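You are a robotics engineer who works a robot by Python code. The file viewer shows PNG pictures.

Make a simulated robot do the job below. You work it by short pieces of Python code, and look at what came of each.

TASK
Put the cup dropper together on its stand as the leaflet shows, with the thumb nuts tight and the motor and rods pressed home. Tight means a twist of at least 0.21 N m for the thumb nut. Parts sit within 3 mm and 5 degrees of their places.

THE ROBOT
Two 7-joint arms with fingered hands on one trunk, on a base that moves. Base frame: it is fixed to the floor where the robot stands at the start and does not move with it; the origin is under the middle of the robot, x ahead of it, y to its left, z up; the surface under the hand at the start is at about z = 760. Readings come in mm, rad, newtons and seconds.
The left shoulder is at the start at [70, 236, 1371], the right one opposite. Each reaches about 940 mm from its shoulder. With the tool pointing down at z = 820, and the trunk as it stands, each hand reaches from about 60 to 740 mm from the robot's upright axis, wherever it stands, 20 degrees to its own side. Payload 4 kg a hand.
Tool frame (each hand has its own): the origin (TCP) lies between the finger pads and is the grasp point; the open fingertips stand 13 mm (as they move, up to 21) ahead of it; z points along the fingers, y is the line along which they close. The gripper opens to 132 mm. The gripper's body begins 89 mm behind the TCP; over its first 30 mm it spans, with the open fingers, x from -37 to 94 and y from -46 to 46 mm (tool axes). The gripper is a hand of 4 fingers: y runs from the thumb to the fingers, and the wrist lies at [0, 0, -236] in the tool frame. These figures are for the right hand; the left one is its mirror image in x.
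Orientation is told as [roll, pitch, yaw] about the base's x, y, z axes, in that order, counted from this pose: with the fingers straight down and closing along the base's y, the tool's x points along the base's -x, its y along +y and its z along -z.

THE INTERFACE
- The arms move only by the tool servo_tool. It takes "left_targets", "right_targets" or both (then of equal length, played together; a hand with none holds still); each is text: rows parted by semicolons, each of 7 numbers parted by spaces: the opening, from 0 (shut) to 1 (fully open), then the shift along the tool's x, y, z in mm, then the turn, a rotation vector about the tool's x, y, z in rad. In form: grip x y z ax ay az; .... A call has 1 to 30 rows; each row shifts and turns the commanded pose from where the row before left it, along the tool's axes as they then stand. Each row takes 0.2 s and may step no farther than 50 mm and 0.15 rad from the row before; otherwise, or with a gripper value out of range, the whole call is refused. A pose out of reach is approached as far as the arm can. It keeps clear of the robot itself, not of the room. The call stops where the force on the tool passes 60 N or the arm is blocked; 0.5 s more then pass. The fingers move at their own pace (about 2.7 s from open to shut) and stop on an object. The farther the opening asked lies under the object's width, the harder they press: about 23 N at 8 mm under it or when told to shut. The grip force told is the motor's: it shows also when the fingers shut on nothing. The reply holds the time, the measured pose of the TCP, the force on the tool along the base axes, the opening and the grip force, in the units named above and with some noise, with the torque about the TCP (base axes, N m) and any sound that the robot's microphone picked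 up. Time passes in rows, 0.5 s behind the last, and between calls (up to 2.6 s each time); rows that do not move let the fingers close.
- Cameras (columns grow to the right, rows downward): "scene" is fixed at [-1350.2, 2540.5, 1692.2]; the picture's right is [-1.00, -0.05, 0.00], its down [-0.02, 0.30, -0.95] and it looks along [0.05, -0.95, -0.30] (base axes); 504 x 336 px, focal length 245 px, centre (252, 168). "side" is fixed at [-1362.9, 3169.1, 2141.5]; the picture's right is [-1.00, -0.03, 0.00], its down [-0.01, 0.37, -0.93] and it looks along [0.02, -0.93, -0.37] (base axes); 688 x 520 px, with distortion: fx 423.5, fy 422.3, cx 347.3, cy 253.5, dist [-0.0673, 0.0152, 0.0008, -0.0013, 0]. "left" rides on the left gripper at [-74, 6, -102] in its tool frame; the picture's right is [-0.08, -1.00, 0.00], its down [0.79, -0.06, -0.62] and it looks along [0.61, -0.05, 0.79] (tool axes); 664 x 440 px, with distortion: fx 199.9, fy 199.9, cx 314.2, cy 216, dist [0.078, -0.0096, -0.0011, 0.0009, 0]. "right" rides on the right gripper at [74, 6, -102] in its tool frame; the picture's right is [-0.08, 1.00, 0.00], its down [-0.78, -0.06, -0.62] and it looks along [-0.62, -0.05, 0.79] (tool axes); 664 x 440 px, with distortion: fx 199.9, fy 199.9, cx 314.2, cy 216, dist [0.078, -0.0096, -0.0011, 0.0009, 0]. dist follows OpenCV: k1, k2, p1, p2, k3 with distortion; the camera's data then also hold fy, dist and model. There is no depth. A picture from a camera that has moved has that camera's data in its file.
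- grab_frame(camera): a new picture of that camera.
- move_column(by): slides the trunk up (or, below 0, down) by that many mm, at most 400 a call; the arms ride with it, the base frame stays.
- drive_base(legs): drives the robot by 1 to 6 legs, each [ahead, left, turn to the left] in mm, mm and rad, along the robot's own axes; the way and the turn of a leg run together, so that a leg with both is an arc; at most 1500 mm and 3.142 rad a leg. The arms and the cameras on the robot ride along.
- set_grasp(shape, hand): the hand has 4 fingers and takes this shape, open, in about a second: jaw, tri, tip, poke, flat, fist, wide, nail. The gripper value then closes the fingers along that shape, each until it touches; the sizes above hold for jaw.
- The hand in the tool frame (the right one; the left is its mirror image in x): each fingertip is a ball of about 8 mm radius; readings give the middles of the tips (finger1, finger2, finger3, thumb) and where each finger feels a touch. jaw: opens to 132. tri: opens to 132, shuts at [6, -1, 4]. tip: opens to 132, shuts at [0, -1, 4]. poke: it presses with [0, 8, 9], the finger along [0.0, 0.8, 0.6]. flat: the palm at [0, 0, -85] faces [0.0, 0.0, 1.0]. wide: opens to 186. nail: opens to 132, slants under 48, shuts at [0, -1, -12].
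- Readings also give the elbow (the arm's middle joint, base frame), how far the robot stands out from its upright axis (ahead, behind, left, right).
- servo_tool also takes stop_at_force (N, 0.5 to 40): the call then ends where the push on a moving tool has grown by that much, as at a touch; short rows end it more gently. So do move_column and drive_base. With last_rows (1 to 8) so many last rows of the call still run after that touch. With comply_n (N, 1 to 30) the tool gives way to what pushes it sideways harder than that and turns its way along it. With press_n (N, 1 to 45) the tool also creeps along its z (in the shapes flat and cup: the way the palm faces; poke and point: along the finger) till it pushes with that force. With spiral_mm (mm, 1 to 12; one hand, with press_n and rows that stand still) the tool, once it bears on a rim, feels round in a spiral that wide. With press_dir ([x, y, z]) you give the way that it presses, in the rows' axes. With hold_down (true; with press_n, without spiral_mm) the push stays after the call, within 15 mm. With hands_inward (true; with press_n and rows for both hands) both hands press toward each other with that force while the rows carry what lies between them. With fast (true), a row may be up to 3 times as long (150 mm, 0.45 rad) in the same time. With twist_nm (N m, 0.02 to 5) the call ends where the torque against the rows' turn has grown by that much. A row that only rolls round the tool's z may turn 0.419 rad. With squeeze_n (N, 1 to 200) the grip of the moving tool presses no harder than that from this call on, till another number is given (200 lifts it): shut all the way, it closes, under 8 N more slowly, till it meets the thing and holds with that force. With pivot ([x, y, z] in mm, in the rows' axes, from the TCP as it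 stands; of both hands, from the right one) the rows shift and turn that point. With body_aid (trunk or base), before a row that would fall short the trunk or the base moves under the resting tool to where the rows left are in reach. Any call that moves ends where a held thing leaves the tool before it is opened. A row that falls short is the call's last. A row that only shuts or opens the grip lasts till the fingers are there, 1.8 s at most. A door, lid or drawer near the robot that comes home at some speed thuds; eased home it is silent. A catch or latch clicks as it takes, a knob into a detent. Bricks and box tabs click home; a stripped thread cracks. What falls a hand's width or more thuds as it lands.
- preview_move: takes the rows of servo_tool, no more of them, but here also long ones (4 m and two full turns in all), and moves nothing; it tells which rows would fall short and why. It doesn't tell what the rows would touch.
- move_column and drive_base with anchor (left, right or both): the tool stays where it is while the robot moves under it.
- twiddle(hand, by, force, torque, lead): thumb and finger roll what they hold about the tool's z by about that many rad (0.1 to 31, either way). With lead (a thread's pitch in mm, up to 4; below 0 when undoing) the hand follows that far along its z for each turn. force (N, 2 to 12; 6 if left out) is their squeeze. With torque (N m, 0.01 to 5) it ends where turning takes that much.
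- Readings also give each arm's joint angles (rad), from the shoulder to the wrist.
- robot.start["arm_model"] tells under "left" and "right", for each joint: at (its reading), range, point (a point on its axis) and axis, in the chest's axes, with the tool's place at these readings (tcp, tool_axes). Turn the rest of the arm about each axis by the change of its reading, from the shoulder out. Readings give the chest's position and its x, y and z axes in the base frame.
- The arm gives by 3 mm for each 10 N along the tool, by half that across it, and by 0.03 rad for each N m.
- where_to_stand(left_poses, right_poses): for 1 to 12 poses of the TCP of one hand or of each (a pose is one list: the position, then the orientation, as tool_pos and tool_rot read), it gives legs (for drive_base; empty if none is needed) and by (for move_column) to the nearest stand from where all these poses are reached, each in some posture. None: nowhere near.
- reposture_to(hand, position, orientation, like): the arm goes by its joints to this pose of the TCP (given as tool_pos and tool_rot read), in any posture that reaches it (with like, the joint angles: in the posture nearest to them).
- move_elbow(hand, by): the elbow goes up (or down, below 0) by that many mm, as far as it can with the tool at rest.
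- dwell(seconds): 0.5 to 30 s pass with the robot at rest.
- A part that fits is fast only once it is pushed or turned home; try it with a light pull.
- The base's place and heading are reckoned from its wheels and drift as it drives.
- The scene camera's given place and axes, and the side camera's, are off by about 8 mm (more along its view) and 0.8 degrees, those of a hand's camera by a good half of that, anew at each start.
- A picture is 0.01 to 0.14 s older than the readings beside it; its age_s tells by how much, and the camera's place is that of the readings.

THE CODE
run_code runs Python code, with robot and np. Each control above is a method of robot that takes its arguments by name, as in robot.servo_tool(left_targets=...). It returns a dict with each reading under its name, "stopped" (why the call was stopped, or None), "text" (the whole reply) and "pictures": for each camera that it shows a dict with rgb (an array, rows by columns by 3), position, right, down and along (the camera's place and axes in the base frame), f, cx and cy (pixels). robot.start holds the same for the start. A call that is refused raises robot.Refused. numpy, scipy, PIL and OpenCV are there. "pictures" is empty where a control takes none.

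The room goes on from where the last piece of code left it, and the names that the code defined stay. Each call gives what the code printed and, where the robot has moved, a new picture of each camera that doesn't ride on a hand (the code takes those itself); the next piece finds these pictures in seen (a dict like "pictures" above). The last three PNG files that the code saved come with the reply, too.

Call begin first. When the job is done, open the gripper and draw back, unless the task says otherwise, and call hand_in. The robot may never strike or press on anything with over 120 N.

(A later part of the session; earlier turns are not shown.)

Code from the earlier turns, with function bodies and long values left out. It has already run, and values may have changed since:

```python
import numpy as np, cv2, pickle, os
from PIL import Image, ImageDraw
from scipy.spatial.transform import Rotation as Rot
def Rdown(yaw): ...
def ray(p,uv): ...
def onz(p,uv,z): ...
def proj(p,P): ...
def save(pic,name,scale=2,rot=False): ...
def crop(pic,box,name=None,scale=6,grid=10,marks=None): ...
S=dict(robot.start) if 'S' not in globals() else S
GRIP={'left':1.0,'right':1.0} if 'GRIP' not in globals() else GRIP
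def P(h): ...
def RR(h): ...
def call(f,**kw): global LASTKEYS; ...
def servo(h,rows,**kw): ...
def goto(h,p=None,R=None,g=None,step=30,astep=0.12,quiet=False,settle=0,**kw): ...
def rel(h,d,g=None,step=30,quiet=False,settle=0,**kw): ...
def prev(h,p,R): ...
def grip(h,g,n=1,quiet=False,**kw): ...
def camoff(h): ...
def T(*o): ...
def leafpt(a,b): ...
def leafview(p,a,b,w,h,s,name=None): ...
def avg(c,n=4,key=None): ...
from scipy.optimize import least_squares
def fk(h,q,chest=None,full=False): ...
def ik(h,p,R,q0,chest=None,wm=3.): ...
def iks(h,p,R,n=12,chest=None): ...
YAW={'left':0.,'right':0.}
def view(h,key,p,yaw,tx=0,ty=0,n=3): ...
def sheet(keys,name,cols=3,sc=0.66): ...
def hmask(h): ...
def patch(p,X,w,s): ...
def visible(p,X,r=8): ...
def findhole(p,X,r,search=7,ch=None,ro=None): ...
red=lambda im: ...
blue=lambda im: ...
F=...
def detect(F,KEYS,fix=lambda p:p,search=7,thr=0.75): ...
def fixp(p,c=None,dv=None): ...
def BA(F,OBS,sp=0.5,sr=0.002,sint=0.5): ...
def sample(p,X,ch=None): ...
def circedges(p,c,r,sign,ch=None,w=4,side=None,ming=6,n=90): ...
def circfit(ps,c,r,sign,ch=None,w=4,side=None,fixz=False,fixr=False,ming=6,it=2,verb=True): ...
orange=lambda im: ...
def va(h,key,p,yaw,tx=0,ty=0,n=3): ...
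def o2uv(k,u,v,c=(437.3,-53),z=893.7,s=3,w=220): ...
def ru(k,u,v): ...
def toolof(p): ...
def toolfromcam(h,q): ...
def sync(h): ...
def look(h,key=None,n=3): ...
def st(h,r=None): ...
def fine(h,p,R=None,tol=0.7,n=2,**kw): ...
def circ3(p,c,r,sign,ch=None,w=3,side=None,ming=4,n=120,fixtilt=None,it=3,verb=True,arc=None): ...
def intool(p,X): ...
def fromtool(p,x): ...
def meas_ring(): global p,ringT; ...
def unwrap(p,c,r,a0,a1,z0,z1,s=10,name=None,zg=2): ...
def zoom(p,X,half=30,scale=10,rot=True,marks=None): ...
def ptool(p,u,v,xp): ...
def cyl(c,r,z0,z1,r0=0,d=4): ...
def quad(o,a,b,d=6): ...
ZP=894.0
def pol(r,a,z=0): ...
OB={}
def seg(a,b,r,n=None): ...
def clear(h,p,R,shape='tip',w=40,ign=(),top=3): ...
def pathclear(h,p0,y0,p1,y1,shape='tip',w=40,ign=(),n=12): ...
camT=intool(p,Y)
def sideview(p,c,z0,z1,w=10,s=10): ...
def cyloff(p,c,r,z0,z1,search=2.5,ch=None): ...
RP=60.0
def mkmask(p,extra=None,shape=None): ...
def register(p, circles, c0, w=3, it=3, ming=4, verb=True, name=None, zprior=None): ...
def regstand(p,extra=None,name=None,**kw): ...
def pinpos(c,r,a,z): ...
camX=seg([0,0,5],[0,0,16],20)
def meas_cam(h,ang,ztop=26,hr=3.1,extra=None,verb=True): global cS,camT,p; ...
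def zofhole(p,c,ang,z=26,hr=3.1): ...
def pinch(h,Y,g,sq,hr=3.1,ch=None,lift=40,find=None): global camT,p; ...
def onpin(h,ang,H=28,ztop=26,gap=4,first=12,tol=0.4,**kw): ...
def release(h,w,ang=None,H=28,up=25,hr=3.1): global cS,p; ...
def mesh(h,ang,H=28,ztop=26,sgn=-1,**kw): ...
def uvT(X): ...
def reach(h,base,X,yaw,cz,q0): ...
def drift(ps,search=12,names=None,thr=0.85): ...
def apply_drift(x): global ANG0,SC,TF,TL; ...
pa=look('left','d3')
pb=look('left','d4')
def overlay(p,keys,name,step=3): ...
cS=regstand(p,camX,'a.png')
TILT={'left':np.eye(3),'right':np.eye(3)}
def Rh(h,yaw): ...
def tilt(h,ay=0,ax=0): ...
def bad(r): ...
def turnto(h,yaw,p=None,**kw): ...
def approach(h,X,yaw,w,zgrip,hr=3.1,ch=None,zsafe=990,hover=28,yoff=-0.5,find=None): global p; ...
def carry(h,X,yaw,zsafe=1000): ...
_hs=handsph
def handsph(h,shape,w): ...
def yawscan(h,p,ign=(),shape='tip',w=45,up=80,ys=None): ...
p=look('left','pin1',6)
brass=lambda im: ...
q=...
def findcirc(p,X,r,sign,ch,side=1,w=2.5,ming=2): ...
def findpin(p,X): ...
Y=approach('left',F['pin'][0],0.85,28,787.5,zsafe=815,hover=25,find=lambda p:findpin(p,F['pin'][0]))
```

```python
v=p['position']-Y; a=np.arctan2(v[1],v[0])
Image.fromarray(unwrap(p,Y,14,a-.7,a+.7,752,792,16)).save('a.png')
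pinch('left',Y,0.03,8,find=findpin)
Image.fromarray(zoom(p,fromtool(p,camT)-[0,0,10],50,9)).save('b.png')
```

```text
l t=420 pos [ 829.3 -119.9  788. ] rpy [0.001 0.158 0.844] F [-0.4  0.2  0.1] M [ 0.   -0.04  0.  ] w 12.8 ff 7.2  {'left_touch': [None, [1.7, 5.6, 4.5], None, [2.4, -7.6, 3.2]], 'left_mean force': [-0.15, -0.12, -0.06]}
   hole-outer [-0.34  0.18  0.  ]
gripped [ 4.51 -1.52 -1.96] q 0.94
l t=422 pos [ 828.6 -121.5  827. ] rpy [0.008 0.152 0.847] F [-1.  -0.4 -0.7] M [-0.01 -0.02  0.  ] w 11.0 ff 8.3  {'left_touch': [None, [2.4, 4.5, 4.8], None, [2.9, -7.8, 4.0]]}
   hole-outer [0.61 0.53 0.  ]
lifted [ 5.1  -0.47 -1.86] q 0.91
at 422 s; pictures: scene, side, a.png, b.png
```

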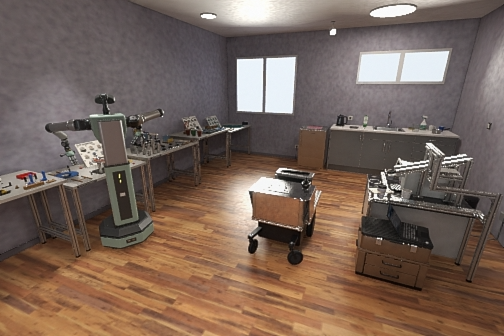

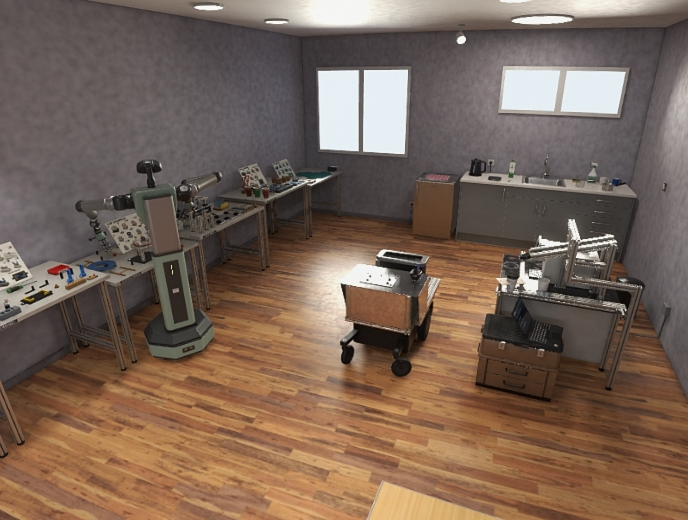

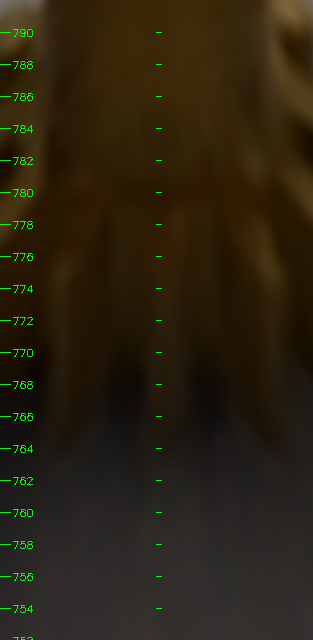

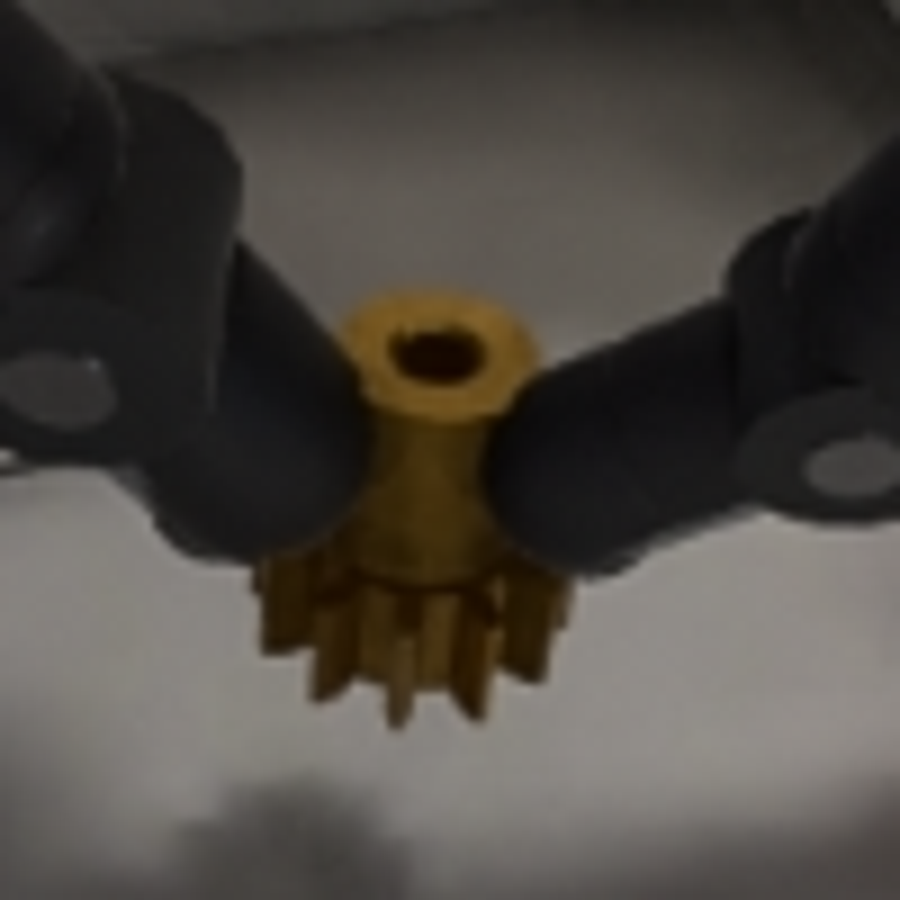

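```python
rel('left',[0,0,-30],step=6,quiet=True)
rel('left',[0,0,-12],step=1,stop_at_force=1.5)
grip('left',30/132,1)
p=look('left','pin2',4)
Image.fromarray(zoom(p,fromtool(p,camT)-[0,0,10],50,9)).save('a.png')
rel('left',[0,0,30],step=8,quiet=True)
```

```text
l t=426 pos [ 829.7 -120.7  787.2] rpy [0.008 0.152 0.847] F [0.4 0.6 1. ] M [-0.04  0.02  0.01] w 10.8 ff 8.4 | STOP: stopped in row 12 (left hand): the force on the tool changed by as much as was asked; the commanded pose now l {'left_touch': [None, [1.3, 4.9, 5.0], None, [3.4, -7.0, 4.0]]}
l t=428 pos [ 829.6 -120.7  787. ] rpy [0.008 0.152 0.847] F [-0.3 -0.2  0.6] M [ 0.03 -0.02  0.  ] w 31.0 ff 0.0  {'left_mean force': [0.23, 0.03, 0.07]}
at 429 s; pictures: scene, side, a.png
```

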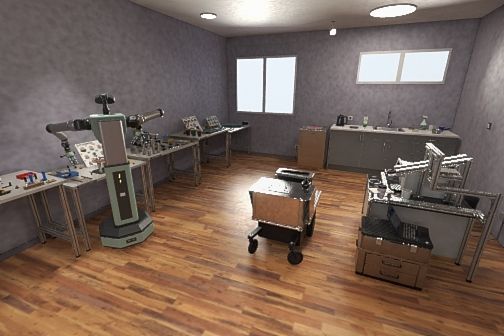

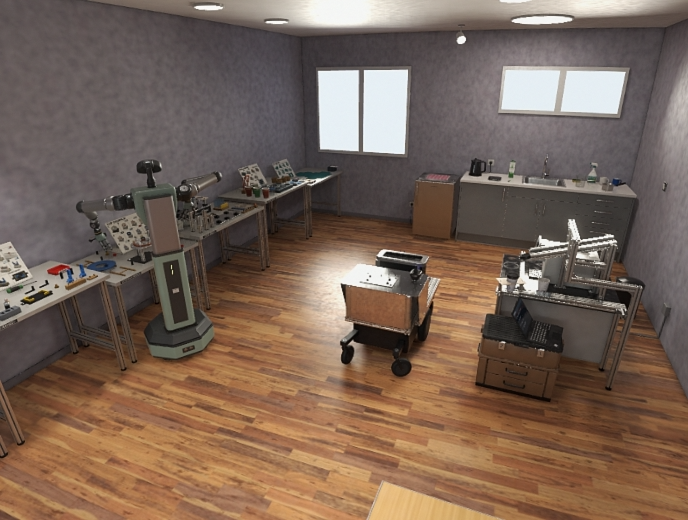

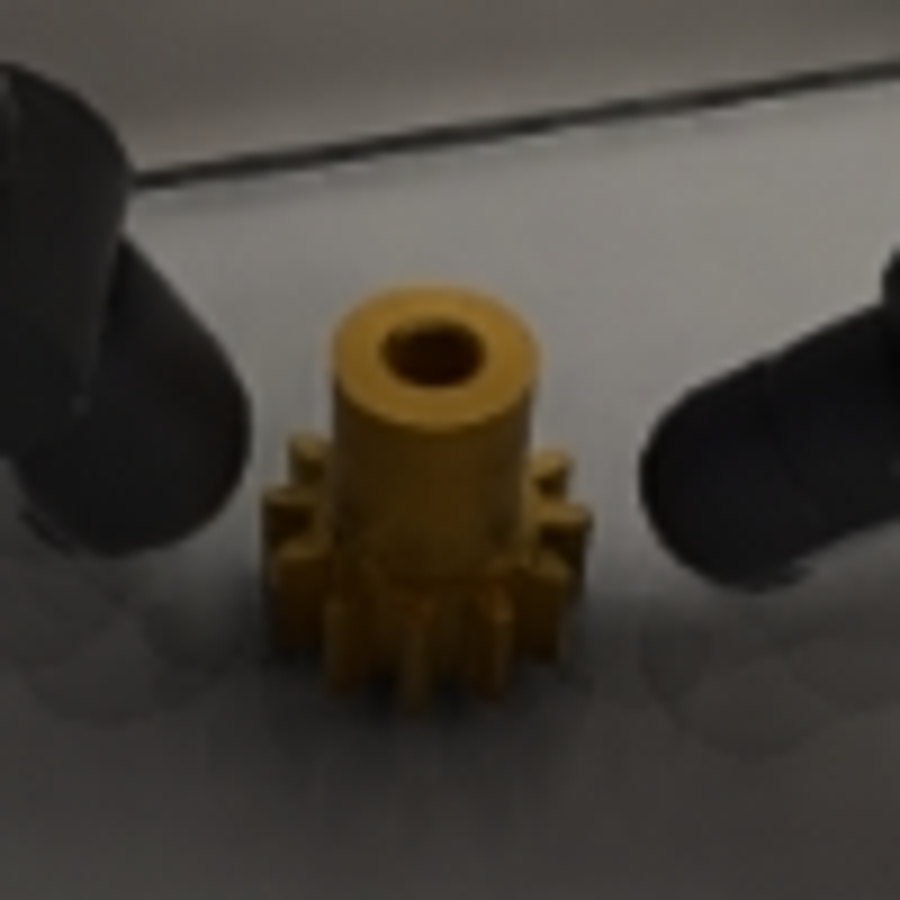

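```python
Y0=onz(p,proj(p,fromtool(p,camT))[0],786.6); Y,q=findpin(p,Y0); print(Y,q)
F['pin']=(list(Y),3.4,red)
Y=approach('left',F['pin'][0],0.85,26,785.0,zsafe=812,hover=25,find=lambda p:findpin(p,F['pin'][0]))
v=p['position']-Y; a=np.arctan2(v[1],v[0])
im=unwrap(p,Y,14,a-.7,a+.7,752,792,16); im=np.clip(im.astype(float)*2.5,0,255).astype(np.uint8); Image.fromarray(im).save('a.png')
Image.fromarray(zoom(p,Y-[0,0,10],50,9)).save('b.png')
```

```text
hole-outer [ 0.1   0.21 -0.  ]
[ 824.339 -127.744  786.6  ] 0.9618521
   hole-outer [ 0.1   0.26 -0.  ]
seen [ 824.194 -127.049  786.6  ] q 0.95
l t=432 pos [ 825.  -126.7  785.3] rpy [-0.004  0.152  0.845] F [-0.2 -0.2 -0.8] M [-0.01 -0.02  0.  ] w 24.8 ff 0.1  
   hole-outer [-0.07  0.17 -0.  ]
part - pinch point [-0.64 -0.08  5.65] in tool [ 1.34 -0.09 -1.01] q 0.95
at 432 s; pictures: scene, side, a.png, b.png
```

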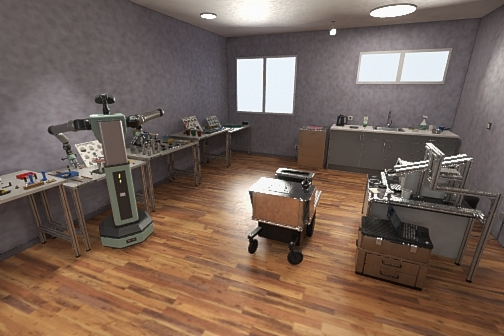

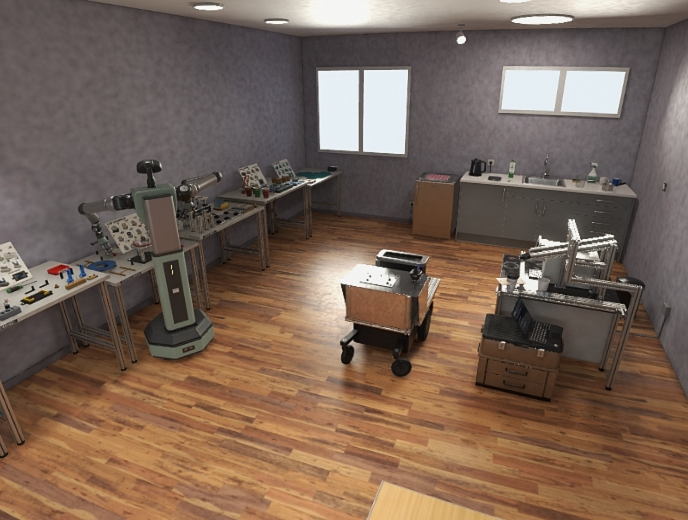

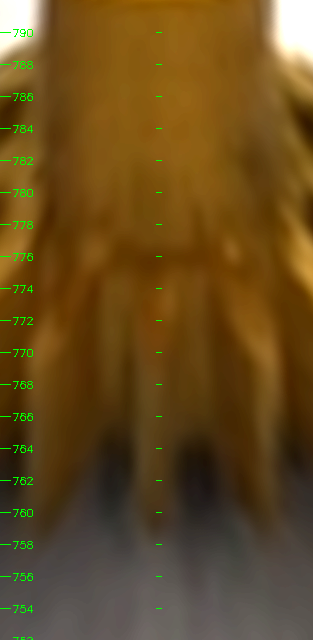

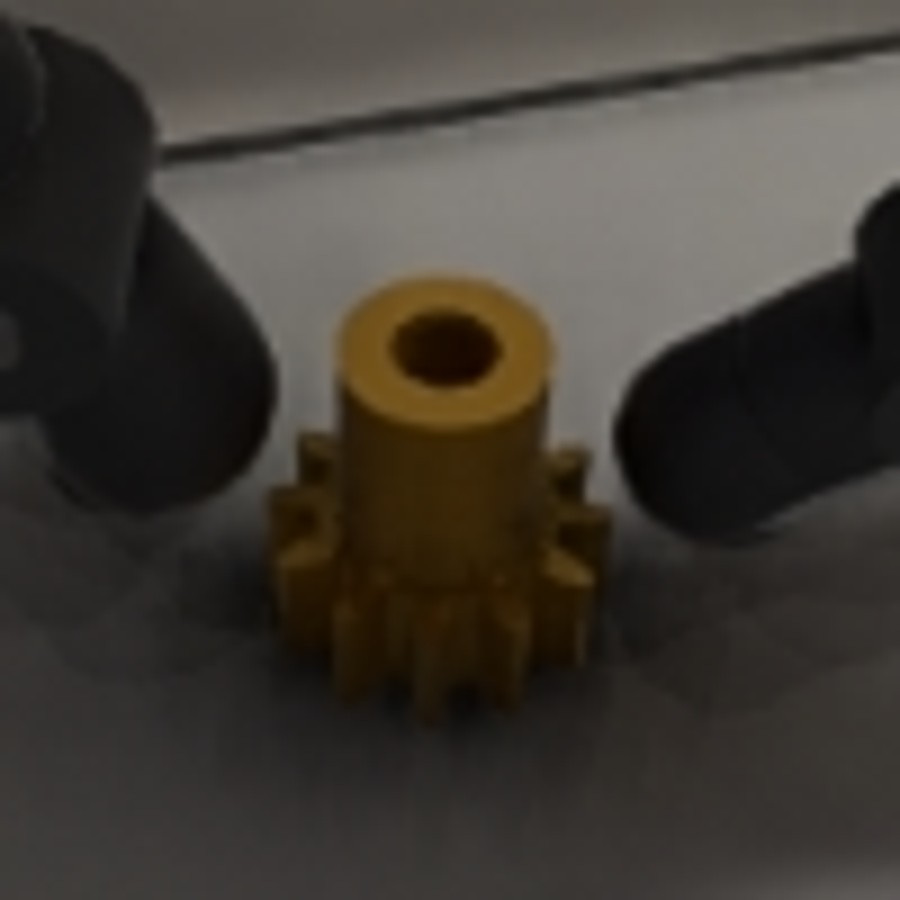

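```python
rel('left',[-0.5,-0.2,0],quiet=True,settle=1)
pinch('left',Y,0.03,7,find=findpin)
Image.fromarray(zoom(p,fromtool(p,camT)-[0,0,10],50,9)).save('b.png')
```

```text
l t=434 pos [ 824.5 -126.5  785.5] rpy [-0.004  0.152  0.845] F [-0.4  0.9 -1.3] M [-0.01  0.02 -0.01] w 11.3 ff 7.1  {'left_touch': [None, [-1.7, 11.0, 11.3], None, [-0.9, -8.5, 4.0]], 'left_mean force': [0.06, -0.26, 0.17]}
   hole-outer [-0.1  -0.05 -0.  ]
gripped [ 0.96  0.13 -0.89] q 0.95
l t=436 pos [ 824.5 -125.9  824.5] rpy [-0.004  0.152  0.845] F [ 0.3 -0.1 -0.5] M [-0.01  0.    0.01] w 10.7 ff 7.4  {'left_touch': [None, [-2.0, 6.6, 6.3], None, [-2.2, -9.1, 4.4]]}
   hole-outer [-0.04 -0.3  -0.  ]
lifted [-0.95 -0.17 -1.18] q 0.95
at 436 s; pictures: scene, side, b.png
```

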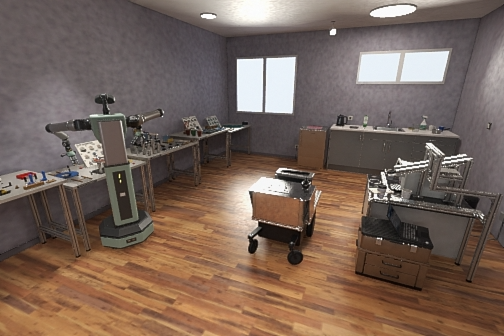

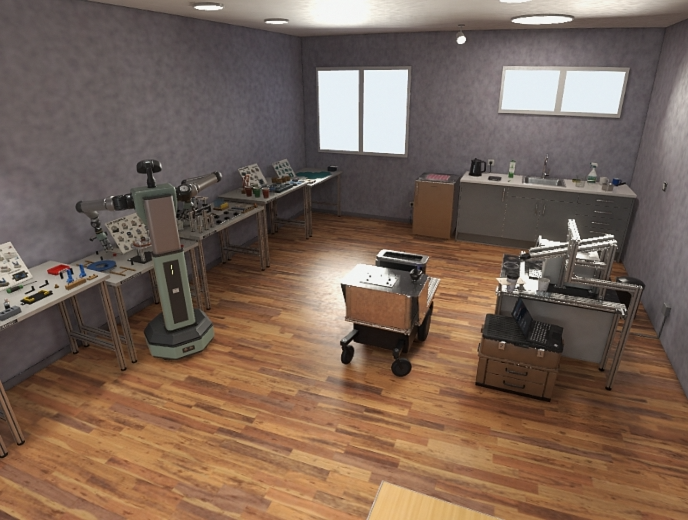

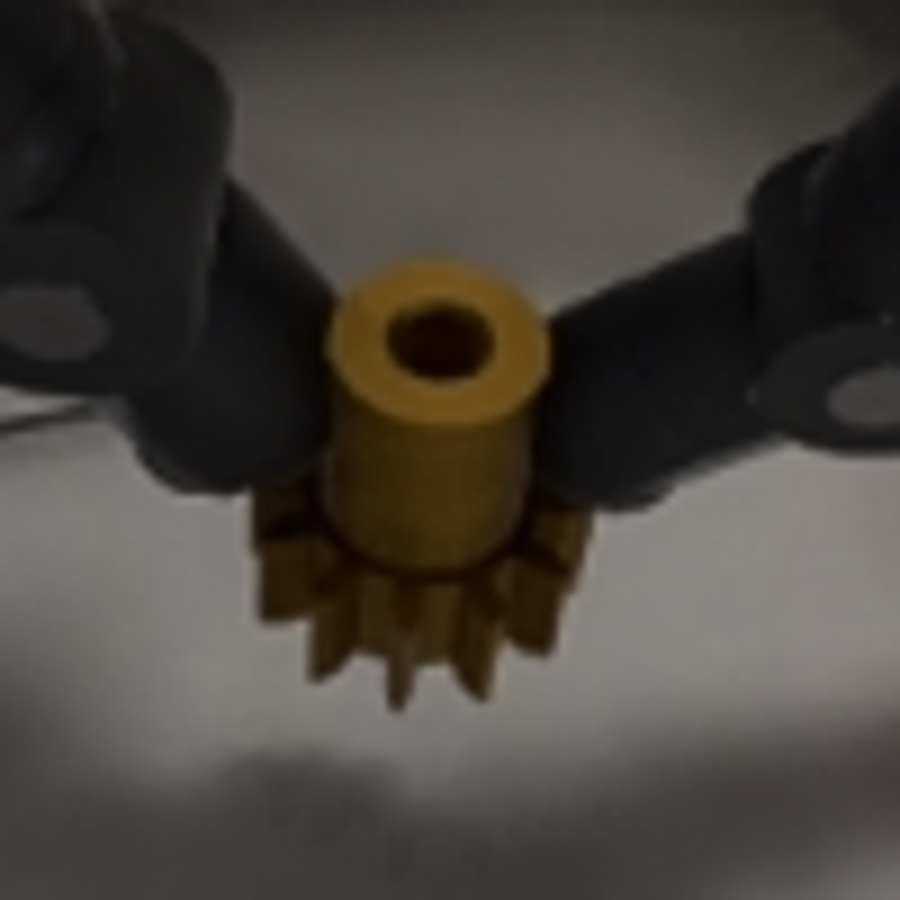

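```python
for i in range(3):
    call('dwell',seconds=1.5); p=look('left',None,4); Y,q=findpin(p,fromtool(p,camT)); print(intool(p,Y).round(2),S['left_gripper_width'],S['left_finger_force'],S.get('left_touch'))
camT=intool(p,Y)
u=proj(p,Y-[0,0,10])[0]; box=(int(u[0])-30,int(u[1])-30,int(u[0])+30,int(u[1])+30)
a=np.linspace(0,2*np.pi,60); 
mk=np.vstack([Y+np.c_[7.8*np.cos(a),7.8*np.sin(a),0*a],Y+np.c_[14*np.cos(a),14*np.sin(a),0*a-28],Y+np.c_[14*np.cos(a),14*np.sin(a),0*a-18]])
q=dict(p); q['rgb']=np.clip(p['rgb'].astype(float)*1.8,0,255)
crop(q,box,'a.png',scale=16,grid=10,marks=proj(p,mk))
```

```text
hole-outer [-0.06 -0.31 -0.  ]
[-0.97 -0.17 -1.18] 10.7 7.1 [None, [-1.3, 7.0, 6.0], None, [-2.0, -8.8, 4.2]]
   hole-outer [-0.07 -0.3  -0.  ]
[-0.97 -0.18 -1.18] 10.7 7.1 [None, [-1.7, 7.2, 5.6], None, [-1.9, -8.9, 4.1]]
   hole-outer [-0.05 -0.29 -0.  ]
[-0.95 -0.18 -1.18] 10.7 7.2 [None, [-1.5, 6.5, 5.6], None, [-2.5, -9.4, 3.1]]
at 441 s; pictures: scene, side, a.png
```

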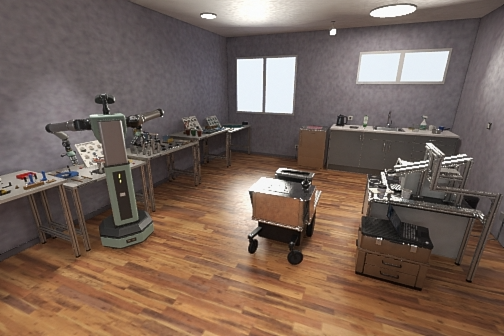

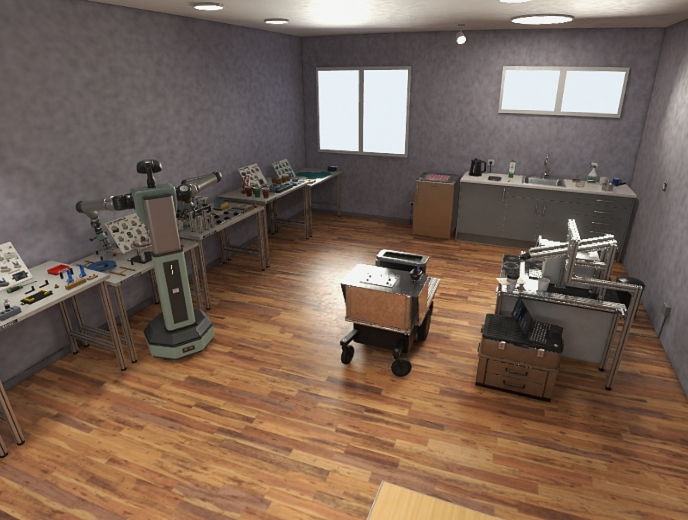

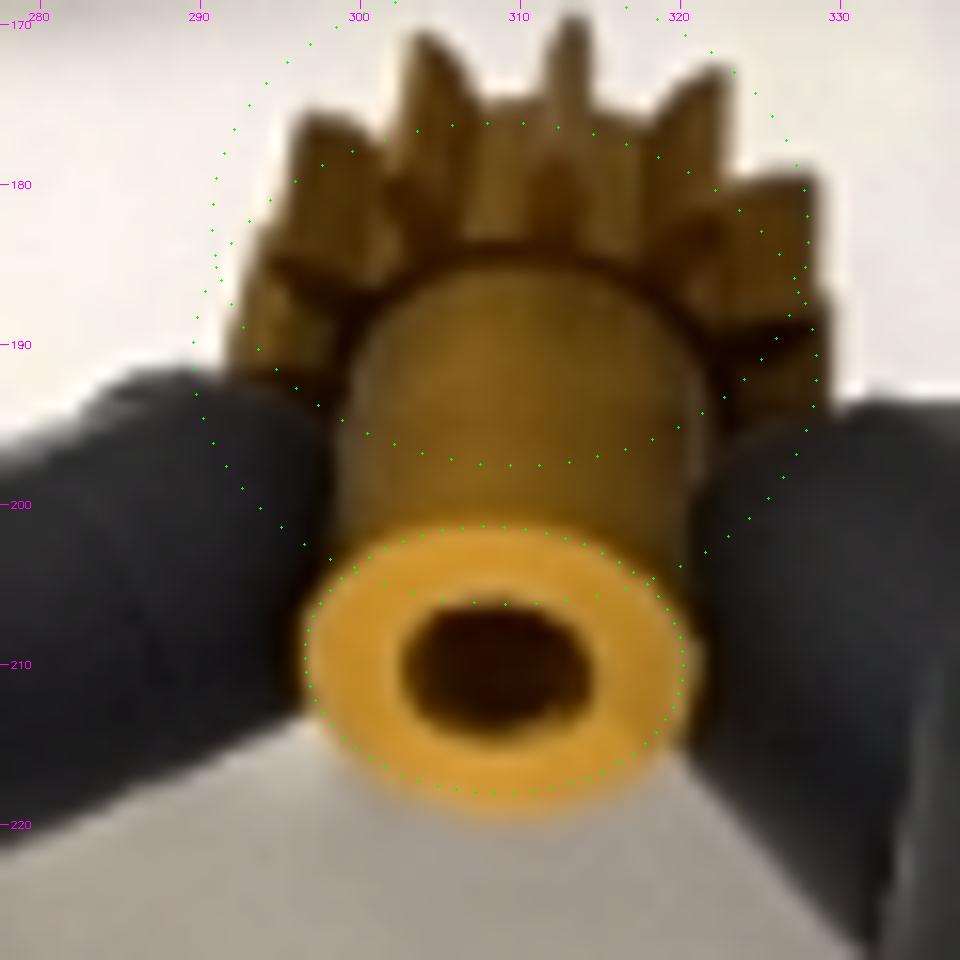

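```python
tips=np.array([(296.4,175.6),(303.8,170.3),(313.3,169.3),(322.9,172.5),(328.3,179.5)])
E=circedges(p,Y,7.9,0,None,1.5,None,2,60); D=ray(p,E)
v=p['position']-Y; a0=np.arctan2(v[1],v[0])
def fitpose(sg):
    def res(x):
        Rr=Rot.from_rotvec([x[3],x[4],0]).as_matrix(); a=x[5]+sg*np.radians(30)*np.arange(-2,3)
        Tp=x[:3]+np.c_[14*np.cos(a),14*np.sin(a),0*a-28]@Rr.T
        nn=Rr[:,2]; Q=p['position']+D*(((x[:3]-p['position'])@nn)/(D@nn))[:,None]
        return np.r_[(proj(p,Tp)-tips).ravel()/.3,(np.linalg.norm(Q-x[:3],axis=1)-x[6])/.4,(x[2]-Y[2])/0.7,(x[6]-8)/.2]
    return least_squares(res,np.r_[Y,0,0,a0,8],loss='soft_l1')
s=min((fitpose(1),fitpose(-1)),key=lambda s:s.cost); print(s.x,s.cost,s.fun[:10]*.3)
tp,Rt=p['tool']; axW=Rot.from_rotvec([s.x[3],s.x[4],0]).apply([0,0,1.]); axT=Rt.T@axW; topT=intool(p,s.x[:3]); print(axW,axT,topT,'bottom',topT-28*axT)
# tilt that makes the part's axis vertical
def tiltfor(h,axT):
    a=-np.array(axT)/np.linalg.norm(axT); w=np.cross(a,[0,0,1.]); TILT[h]=Rot.from_rotvec(w/np.linalg.norm(w)*np.arcsin(np.linalg.norm(w))).as_matrix(); print('tilt',Rot.from_matrix(TILT[h]).as_rotvec(),Rh(h,0)@axT)
camT=topT.copy()
goto('left',[790,-70,860],quiet=True); goto('left',[720,10,880],quiet=True)
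r=call('move_column',by=130); print(S['chest position'],S['stopped']); sync('left')
tiltfor('left',axT)
turnto('left',1.2,[580,20,1000],quiet=True)
p=look('left'); Y,q=findpin(p,fromtool(p,camT)); print(intool(p,Y),q)
prev('left',pol(RP,180,975),Rh('left',1.2))
del OB['pinion']
```

```text
[ 823.509 -125.743  823.819   -0.054   -0.027    0.82     8.211] 12.01473087302979 [-0.243 -0.239 -0.277 -0.043  0.142 -0.076 -0.1    0.175  0.408 -0.089]
[-0.027  0.054  0.998] [ 0.129  0.052 -0.99 ] [ 0.248 -0.364  0.175] bottom [-3.365 -1.818 27.903]
[188.0, 109.8, 1449.0] None
tilt [-0.052  0.129  0.   ] [-0.  0.  1.]
   hole-outer [-0.44  0.06 -0.  ]
[-0.526 -0.122  0.091] 0.9529645
every row is in reach
left fingertips at the last pose, as now bent (base frame): [[302.0, 17.0, 978.0], [365.0, -33.0, 969.0], [284.0, -24.0, 985.0], [392.0, -43.0, 970.0]]
at 447 s; pictures: scene, side
```

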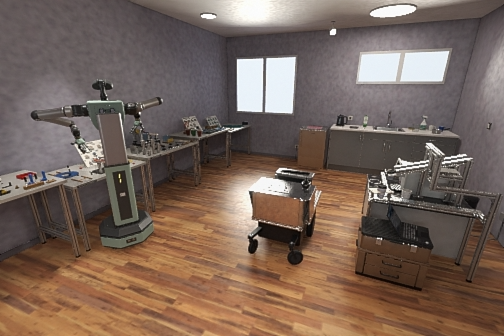

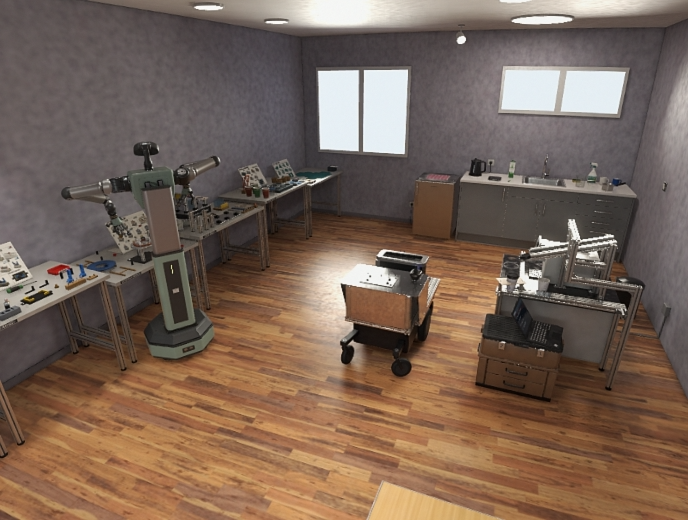

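```python
camT=topT.copy()
def meas_cam(h,ang,ztop=26,hr=3.1,extra=None,verb=True,track=True,r=None):
    global p,camT,cS
    p=look(h); cS=regstand(p,camX if extra is None else extra,verb=verb)
    Y,q,im=findhole(p,fromtool(p,camT),hr,4)
    seenT=intool(p,Y) if Y is not None else camT*np.nan
    if q>0.8 and track: camT=seenT
    Y=fromtool(p,camT)
    d=pinpos(cS,r or RP,ang,ztop)-Y; print('in hand',seenT.round(2),'q %.2f'%q,'pintop-parttop',d.round(2),'rpy',np.array(S[h+'_tool_rot'])); return d
carry('left',pol(RP,180,965),1.2,zsafe=985)
d=meas_cam('left',180,14,hr=3.5,track=False)
regstand(p,camX,'a.png')
a=np.linspace(0,2*np.pi,40); Yt=fromtool(p,camT); pt=pinpos(cS,RP,180,14)
mk=np.vstack([Yt+np.c_[8*np.cos(a),8*np.sin(a),0*a],Yt+np.c_[14*np.cos(a),14*np.sin(a),0*a-28],pt+np.c_[3*np.cos(a),3*np.sin(a),0*a][::4]])
Image.fromarray(zoom(p,Yt-[0,0,25],45,11,marks=mk)).save('b.png')
```

```text
reg [433.93 -56.66 895.2 ] n [77, 114] med 0.13
in hand [-0.68  0.38  0.1 ] q 0.95 pintop-parttop [  0.6    2.26 -55.34] rpy [0.052 0.126 1.199]
reg [433.93 -56.66 895.2 ] n [77, 114] med 0.13
at 451 s; pictures: scene, side, a.png, b.png
```

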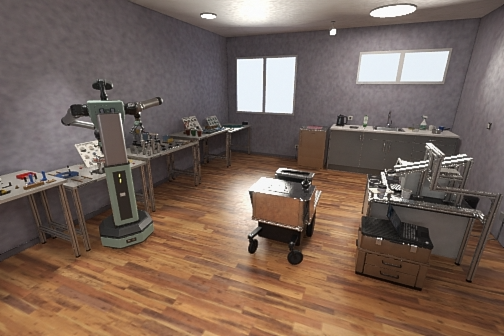

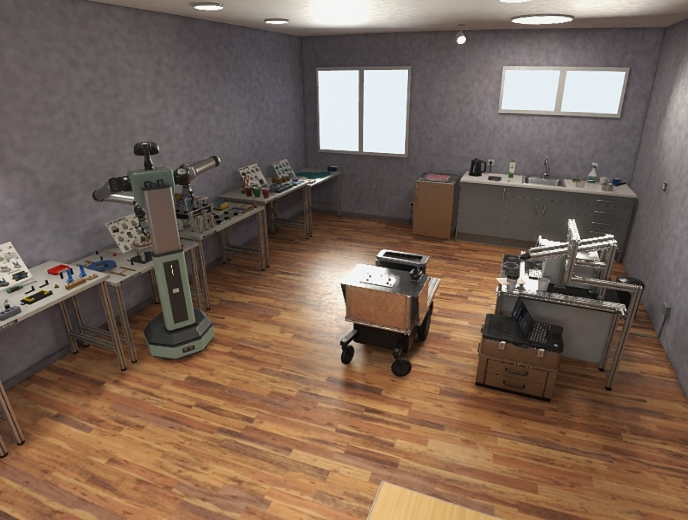

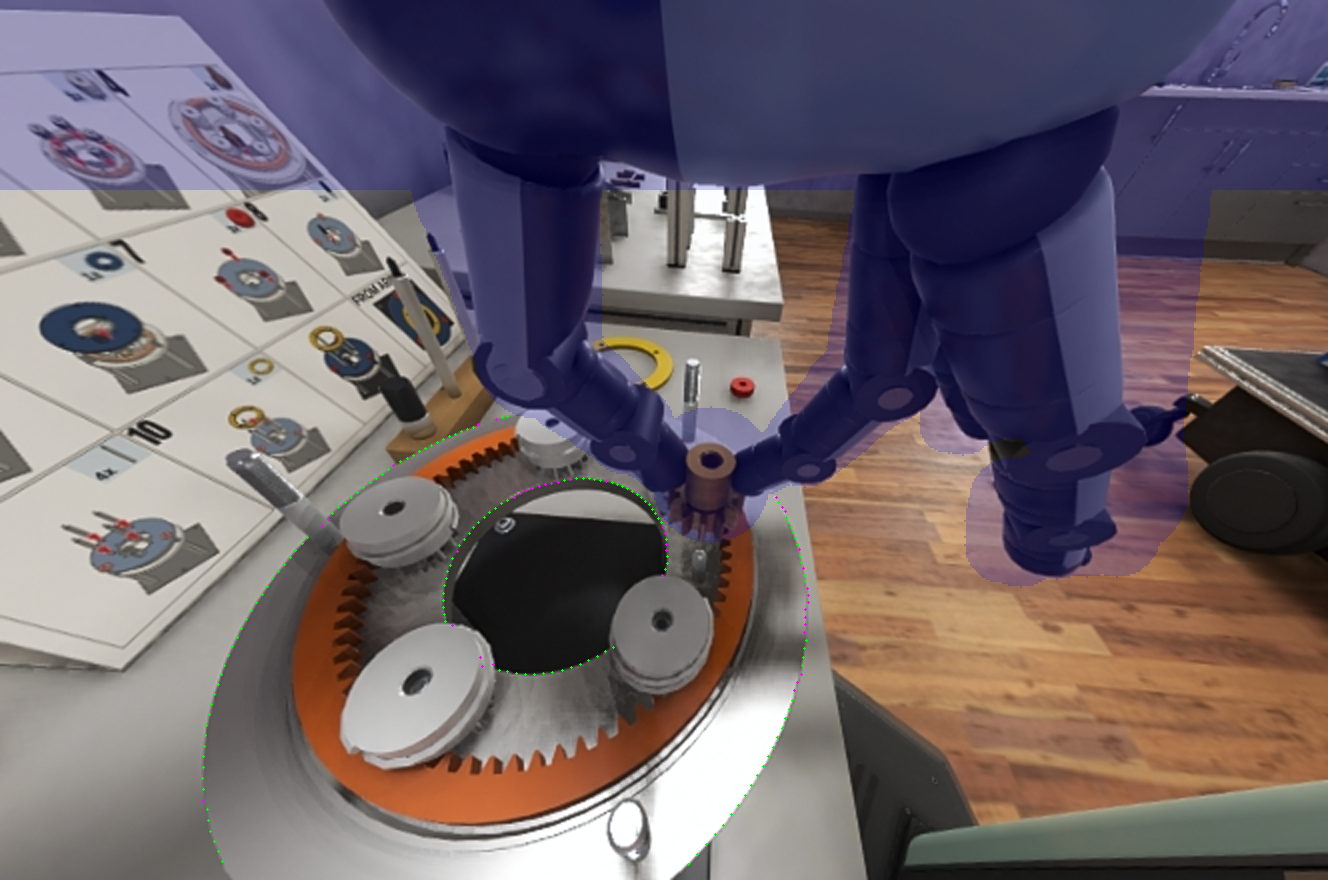

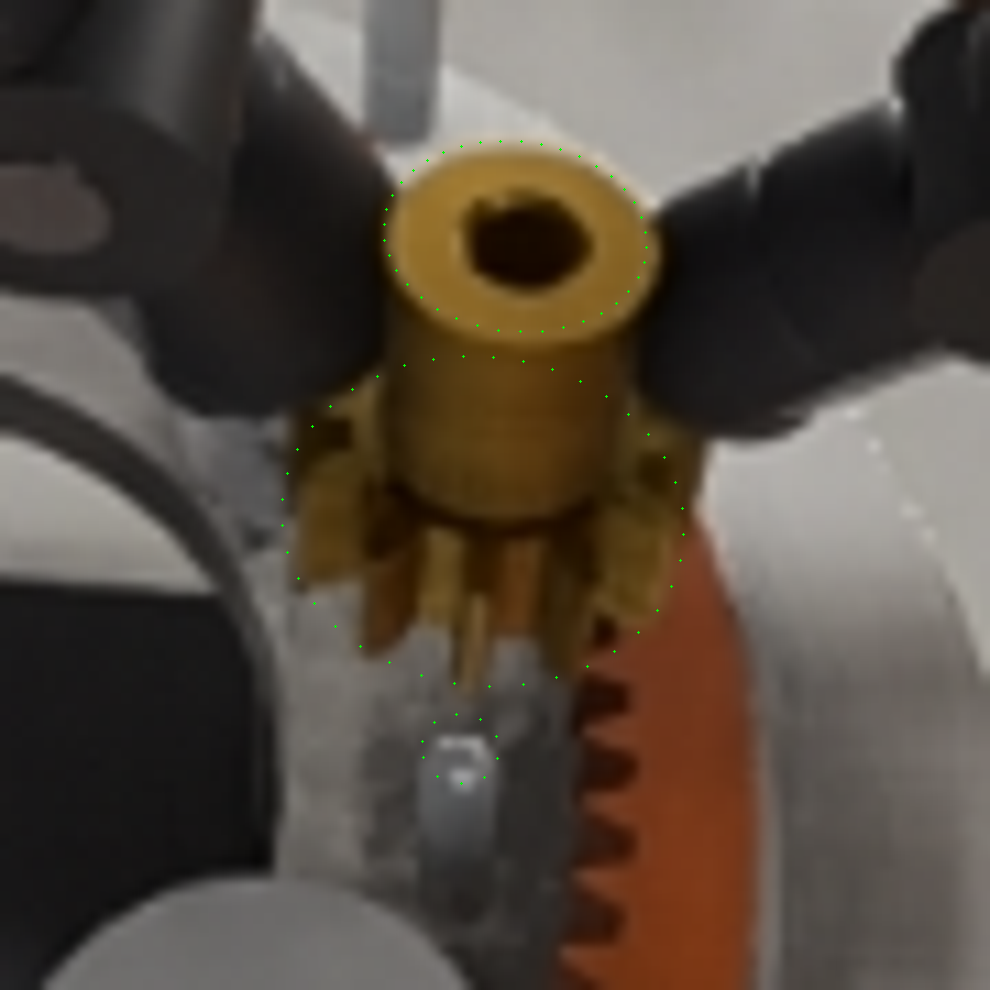

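```python
camT=topT+[-0.45,0.45,0]
print(clear('left',pinpos(cS,RP,180,28),Rh('left',1.2),'tip',14,['pins','ring','plate'],4))
r,d=onpin('left',180,H=28,ztop=13,gap=4,first=6,tol=0.6,hr=3.5,track=False)
Image.fromarray(zoom(p,fromtool(p,camT)-[0,0,15],55,9)).save('b.png')
```

```text
[(6.6, 'pin2'), (9.1, 'pin3'), (41.3, 'pin1'), (48.1, 'pin4')]
reg [433.92 -56.66 895.21] n [77, 115] med 0.13
in hand [-0.65  0.38  0.13] q 0.95 pintop-parttop [  0.85   1.69 -56.3 ] rpy [0.052 0.126 1.199]
reg [433.9  -57.13 894.47] n [51, 113] med 0.15
in hand [-0.62  0.39  0.14] q 0.95 pintop-parttop [ -1.56  -0.32 -31.9 ] rpy [0.052 0.126 1.199]
reg [433.97 -56.01 895.15] n [53, 112] med 0.15
in hand [-0.68  0.4   0.13] q 0.95 pintop-parttop [  0.39   0.37 -32.39] rpy [0.051 0.125 1.198]
l t=455 pos [376.9 -35.7 931. ] rpy [0.053 0.127 1.199] F [-0.2 -0.1 -0.1] M [ 0.02 -0.01 -0.01] w 10.8 ff 4.3 | STOP: stopped in row 7 (left hand): the force on the tool changed by as much as was asked; the commanded pose now li {'left_touch': [None, [-1.3, 7.8, 6.1], None, [-1.2, -8.4, 4.4]]}
reg [433.91 -56.89 894.33] n [49, 119] med 0.16
in hand [-0.56  0.6   0.16] q 0.93 pintop-parttop [  0.8    0.44 -23.1 ] rpy [0.053 0.125 1.199]
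at 455 s; pictures: scene, side, b.png
```

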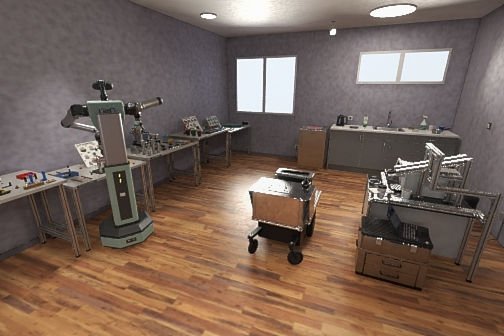

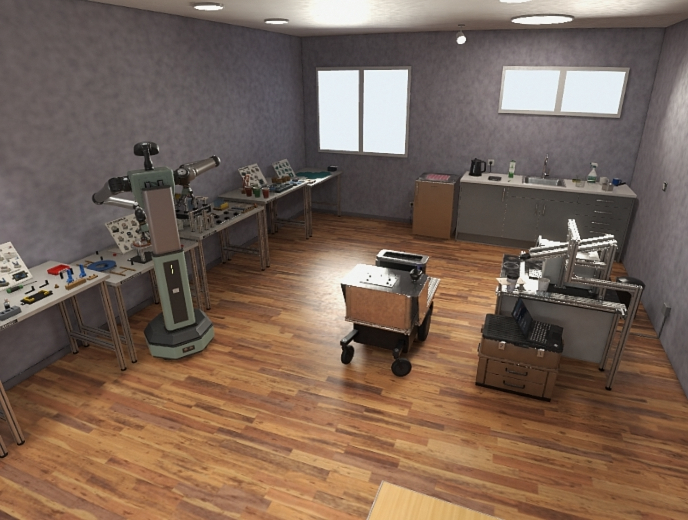

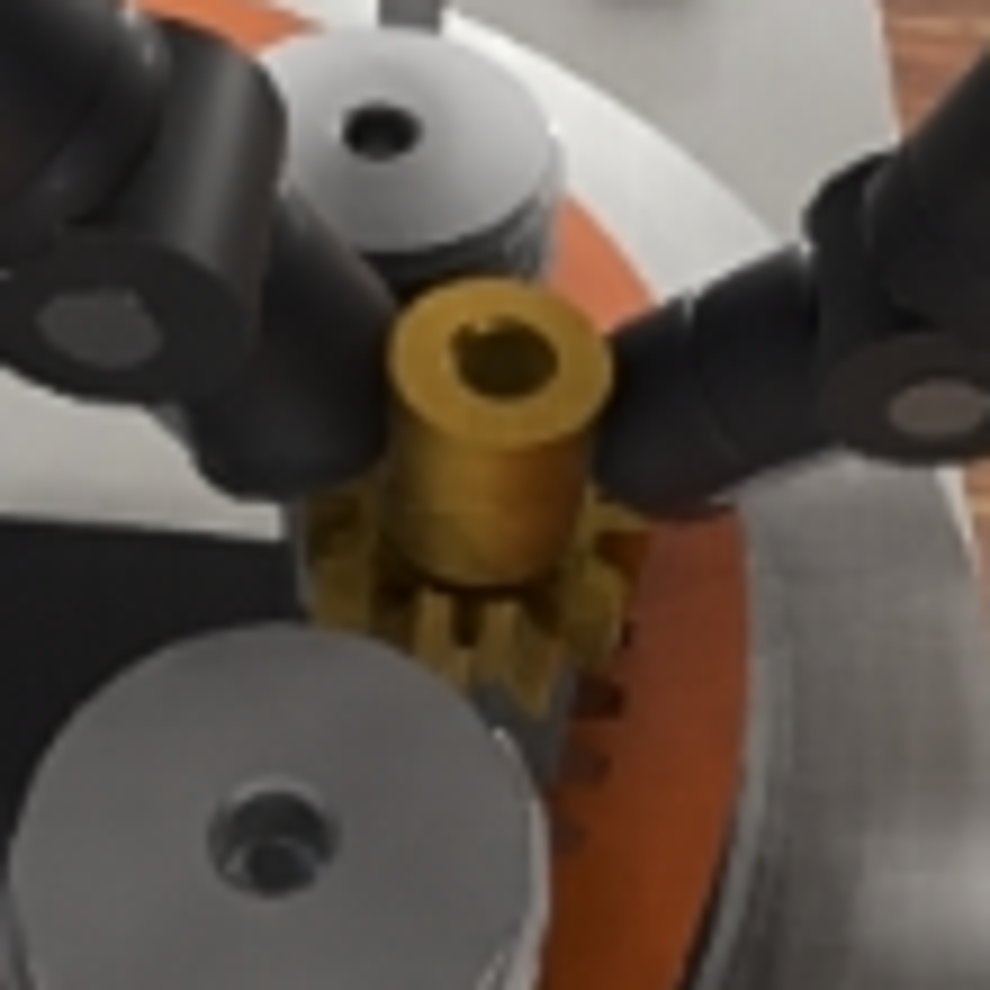

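```python
def spinz(h,da,n,press=2,pv=None,**kw):
    zt=RR(h).T@np.array([0,0,1.]); pv=camT if pv is None else pv
    r=servo(h,[[GRIP[h],0,0,0,*(zt*da)]]*n,press_n=press,press_dir=list(-zt),pivot=list(pv),**kw); st(h); YAW[h]+=da*n; return r
z0=P('left')[2]
for da in [-0.025]*2+[0.025]*4:
    spinz('left',da,4)
    if P('left')[2]<z0-2.5: break
d=meas_cam('left',180,13,hr=3.5,track=False)
Image.fromarray(zoom(p,fromtool(p,camT)-[0,0,15],55,9)).save('b.png')
```

```text
l t=456 pos [376.8 -36.1 930.5] rpy [0.055 0.123 1.105] F [ 0.1 -1.   1.4] M [0.01 0.05 0.  ] w 11.9 ff 3.0  {'left_touch': [None, [-3.0, 9.3, 7.7], None, [-2.4, -8.1, 3.2]]}
l t=458 pos [377.9 -36.9 927.9] rpy [0.057 0.125 1.   ] F [-0.3  0.4 -0.3] M [ 0.01 -0.03  0.  ] w 11.6 ff 3.3  {'left_touch': [None, [-1.7, 6.5, 5.3], None, [-2.9, -8.8, 3.6]]}
reg [433.78 -56.55 893.97] n [54, 107] med 0.13
in hand [-0.95  0.6   0.11] q 0.91 pintop-parttop [  0.38   0.41 -21.17] rpy [0.056 0.123 0.999]
at 458 s; pictures: scene, side, b.png
```

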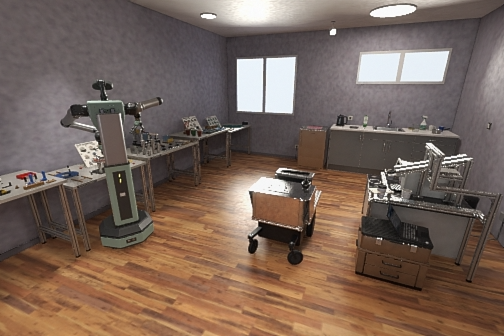

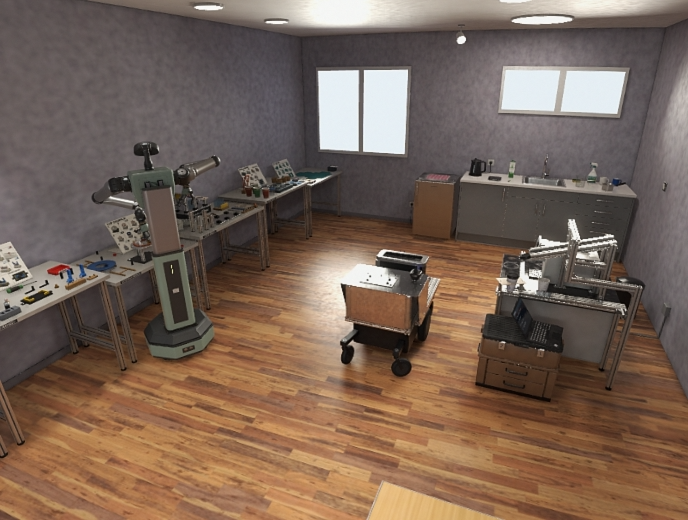

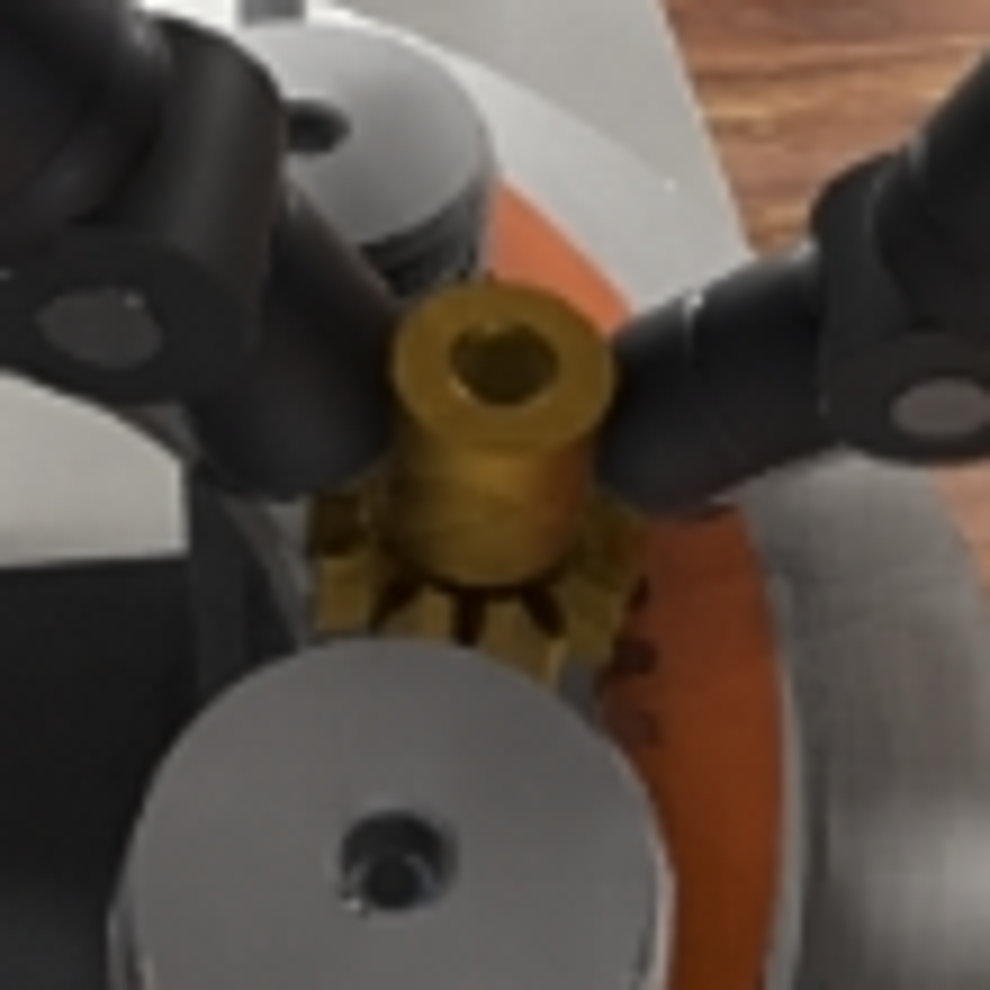

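```python
rel('left',[0.2,0.2,-9],step=1,stop_at_force=2)
d=meas_cam('left',180,13,hr=3.5,track=False)
release('left',22,180,28,up=28,hr=3.5)
Image.fromarray(zoom(p,pinpos(cS,RP,180,15),55,9)).save('b.png')
```

```text
l t=460 pos [377.  -36.5 920.9] rpy [0.057 0.125 1.   ] F [-0.5 -0.3  1.3] M [0.02 0.03 0.01] w 11.6 ff 2.6 | STOP: stopped in row 10 (left hand): the force on the tool changed by as much as was asked; the commanded pose now l {'left_touch': [None, [-2.3, 8.6, 7.4], None, [-2.1, -8.4, 2.7]]}
reg [433.81 -55.05 894.18] n [51, 94] med 0.15
in hand [-0.33  0.66  0.19] q 0.93 pintop-parttop [  0.66   1.05 -13.17] rpy [0.057 0.123 1.001]
reg [433.51 -57.91 894.32] n [76, 118] med 0.11
height over plate 27.79 lateral [-0.25  0.18] q 0.96
at 463 s; pictures: scene, side, b.png
```

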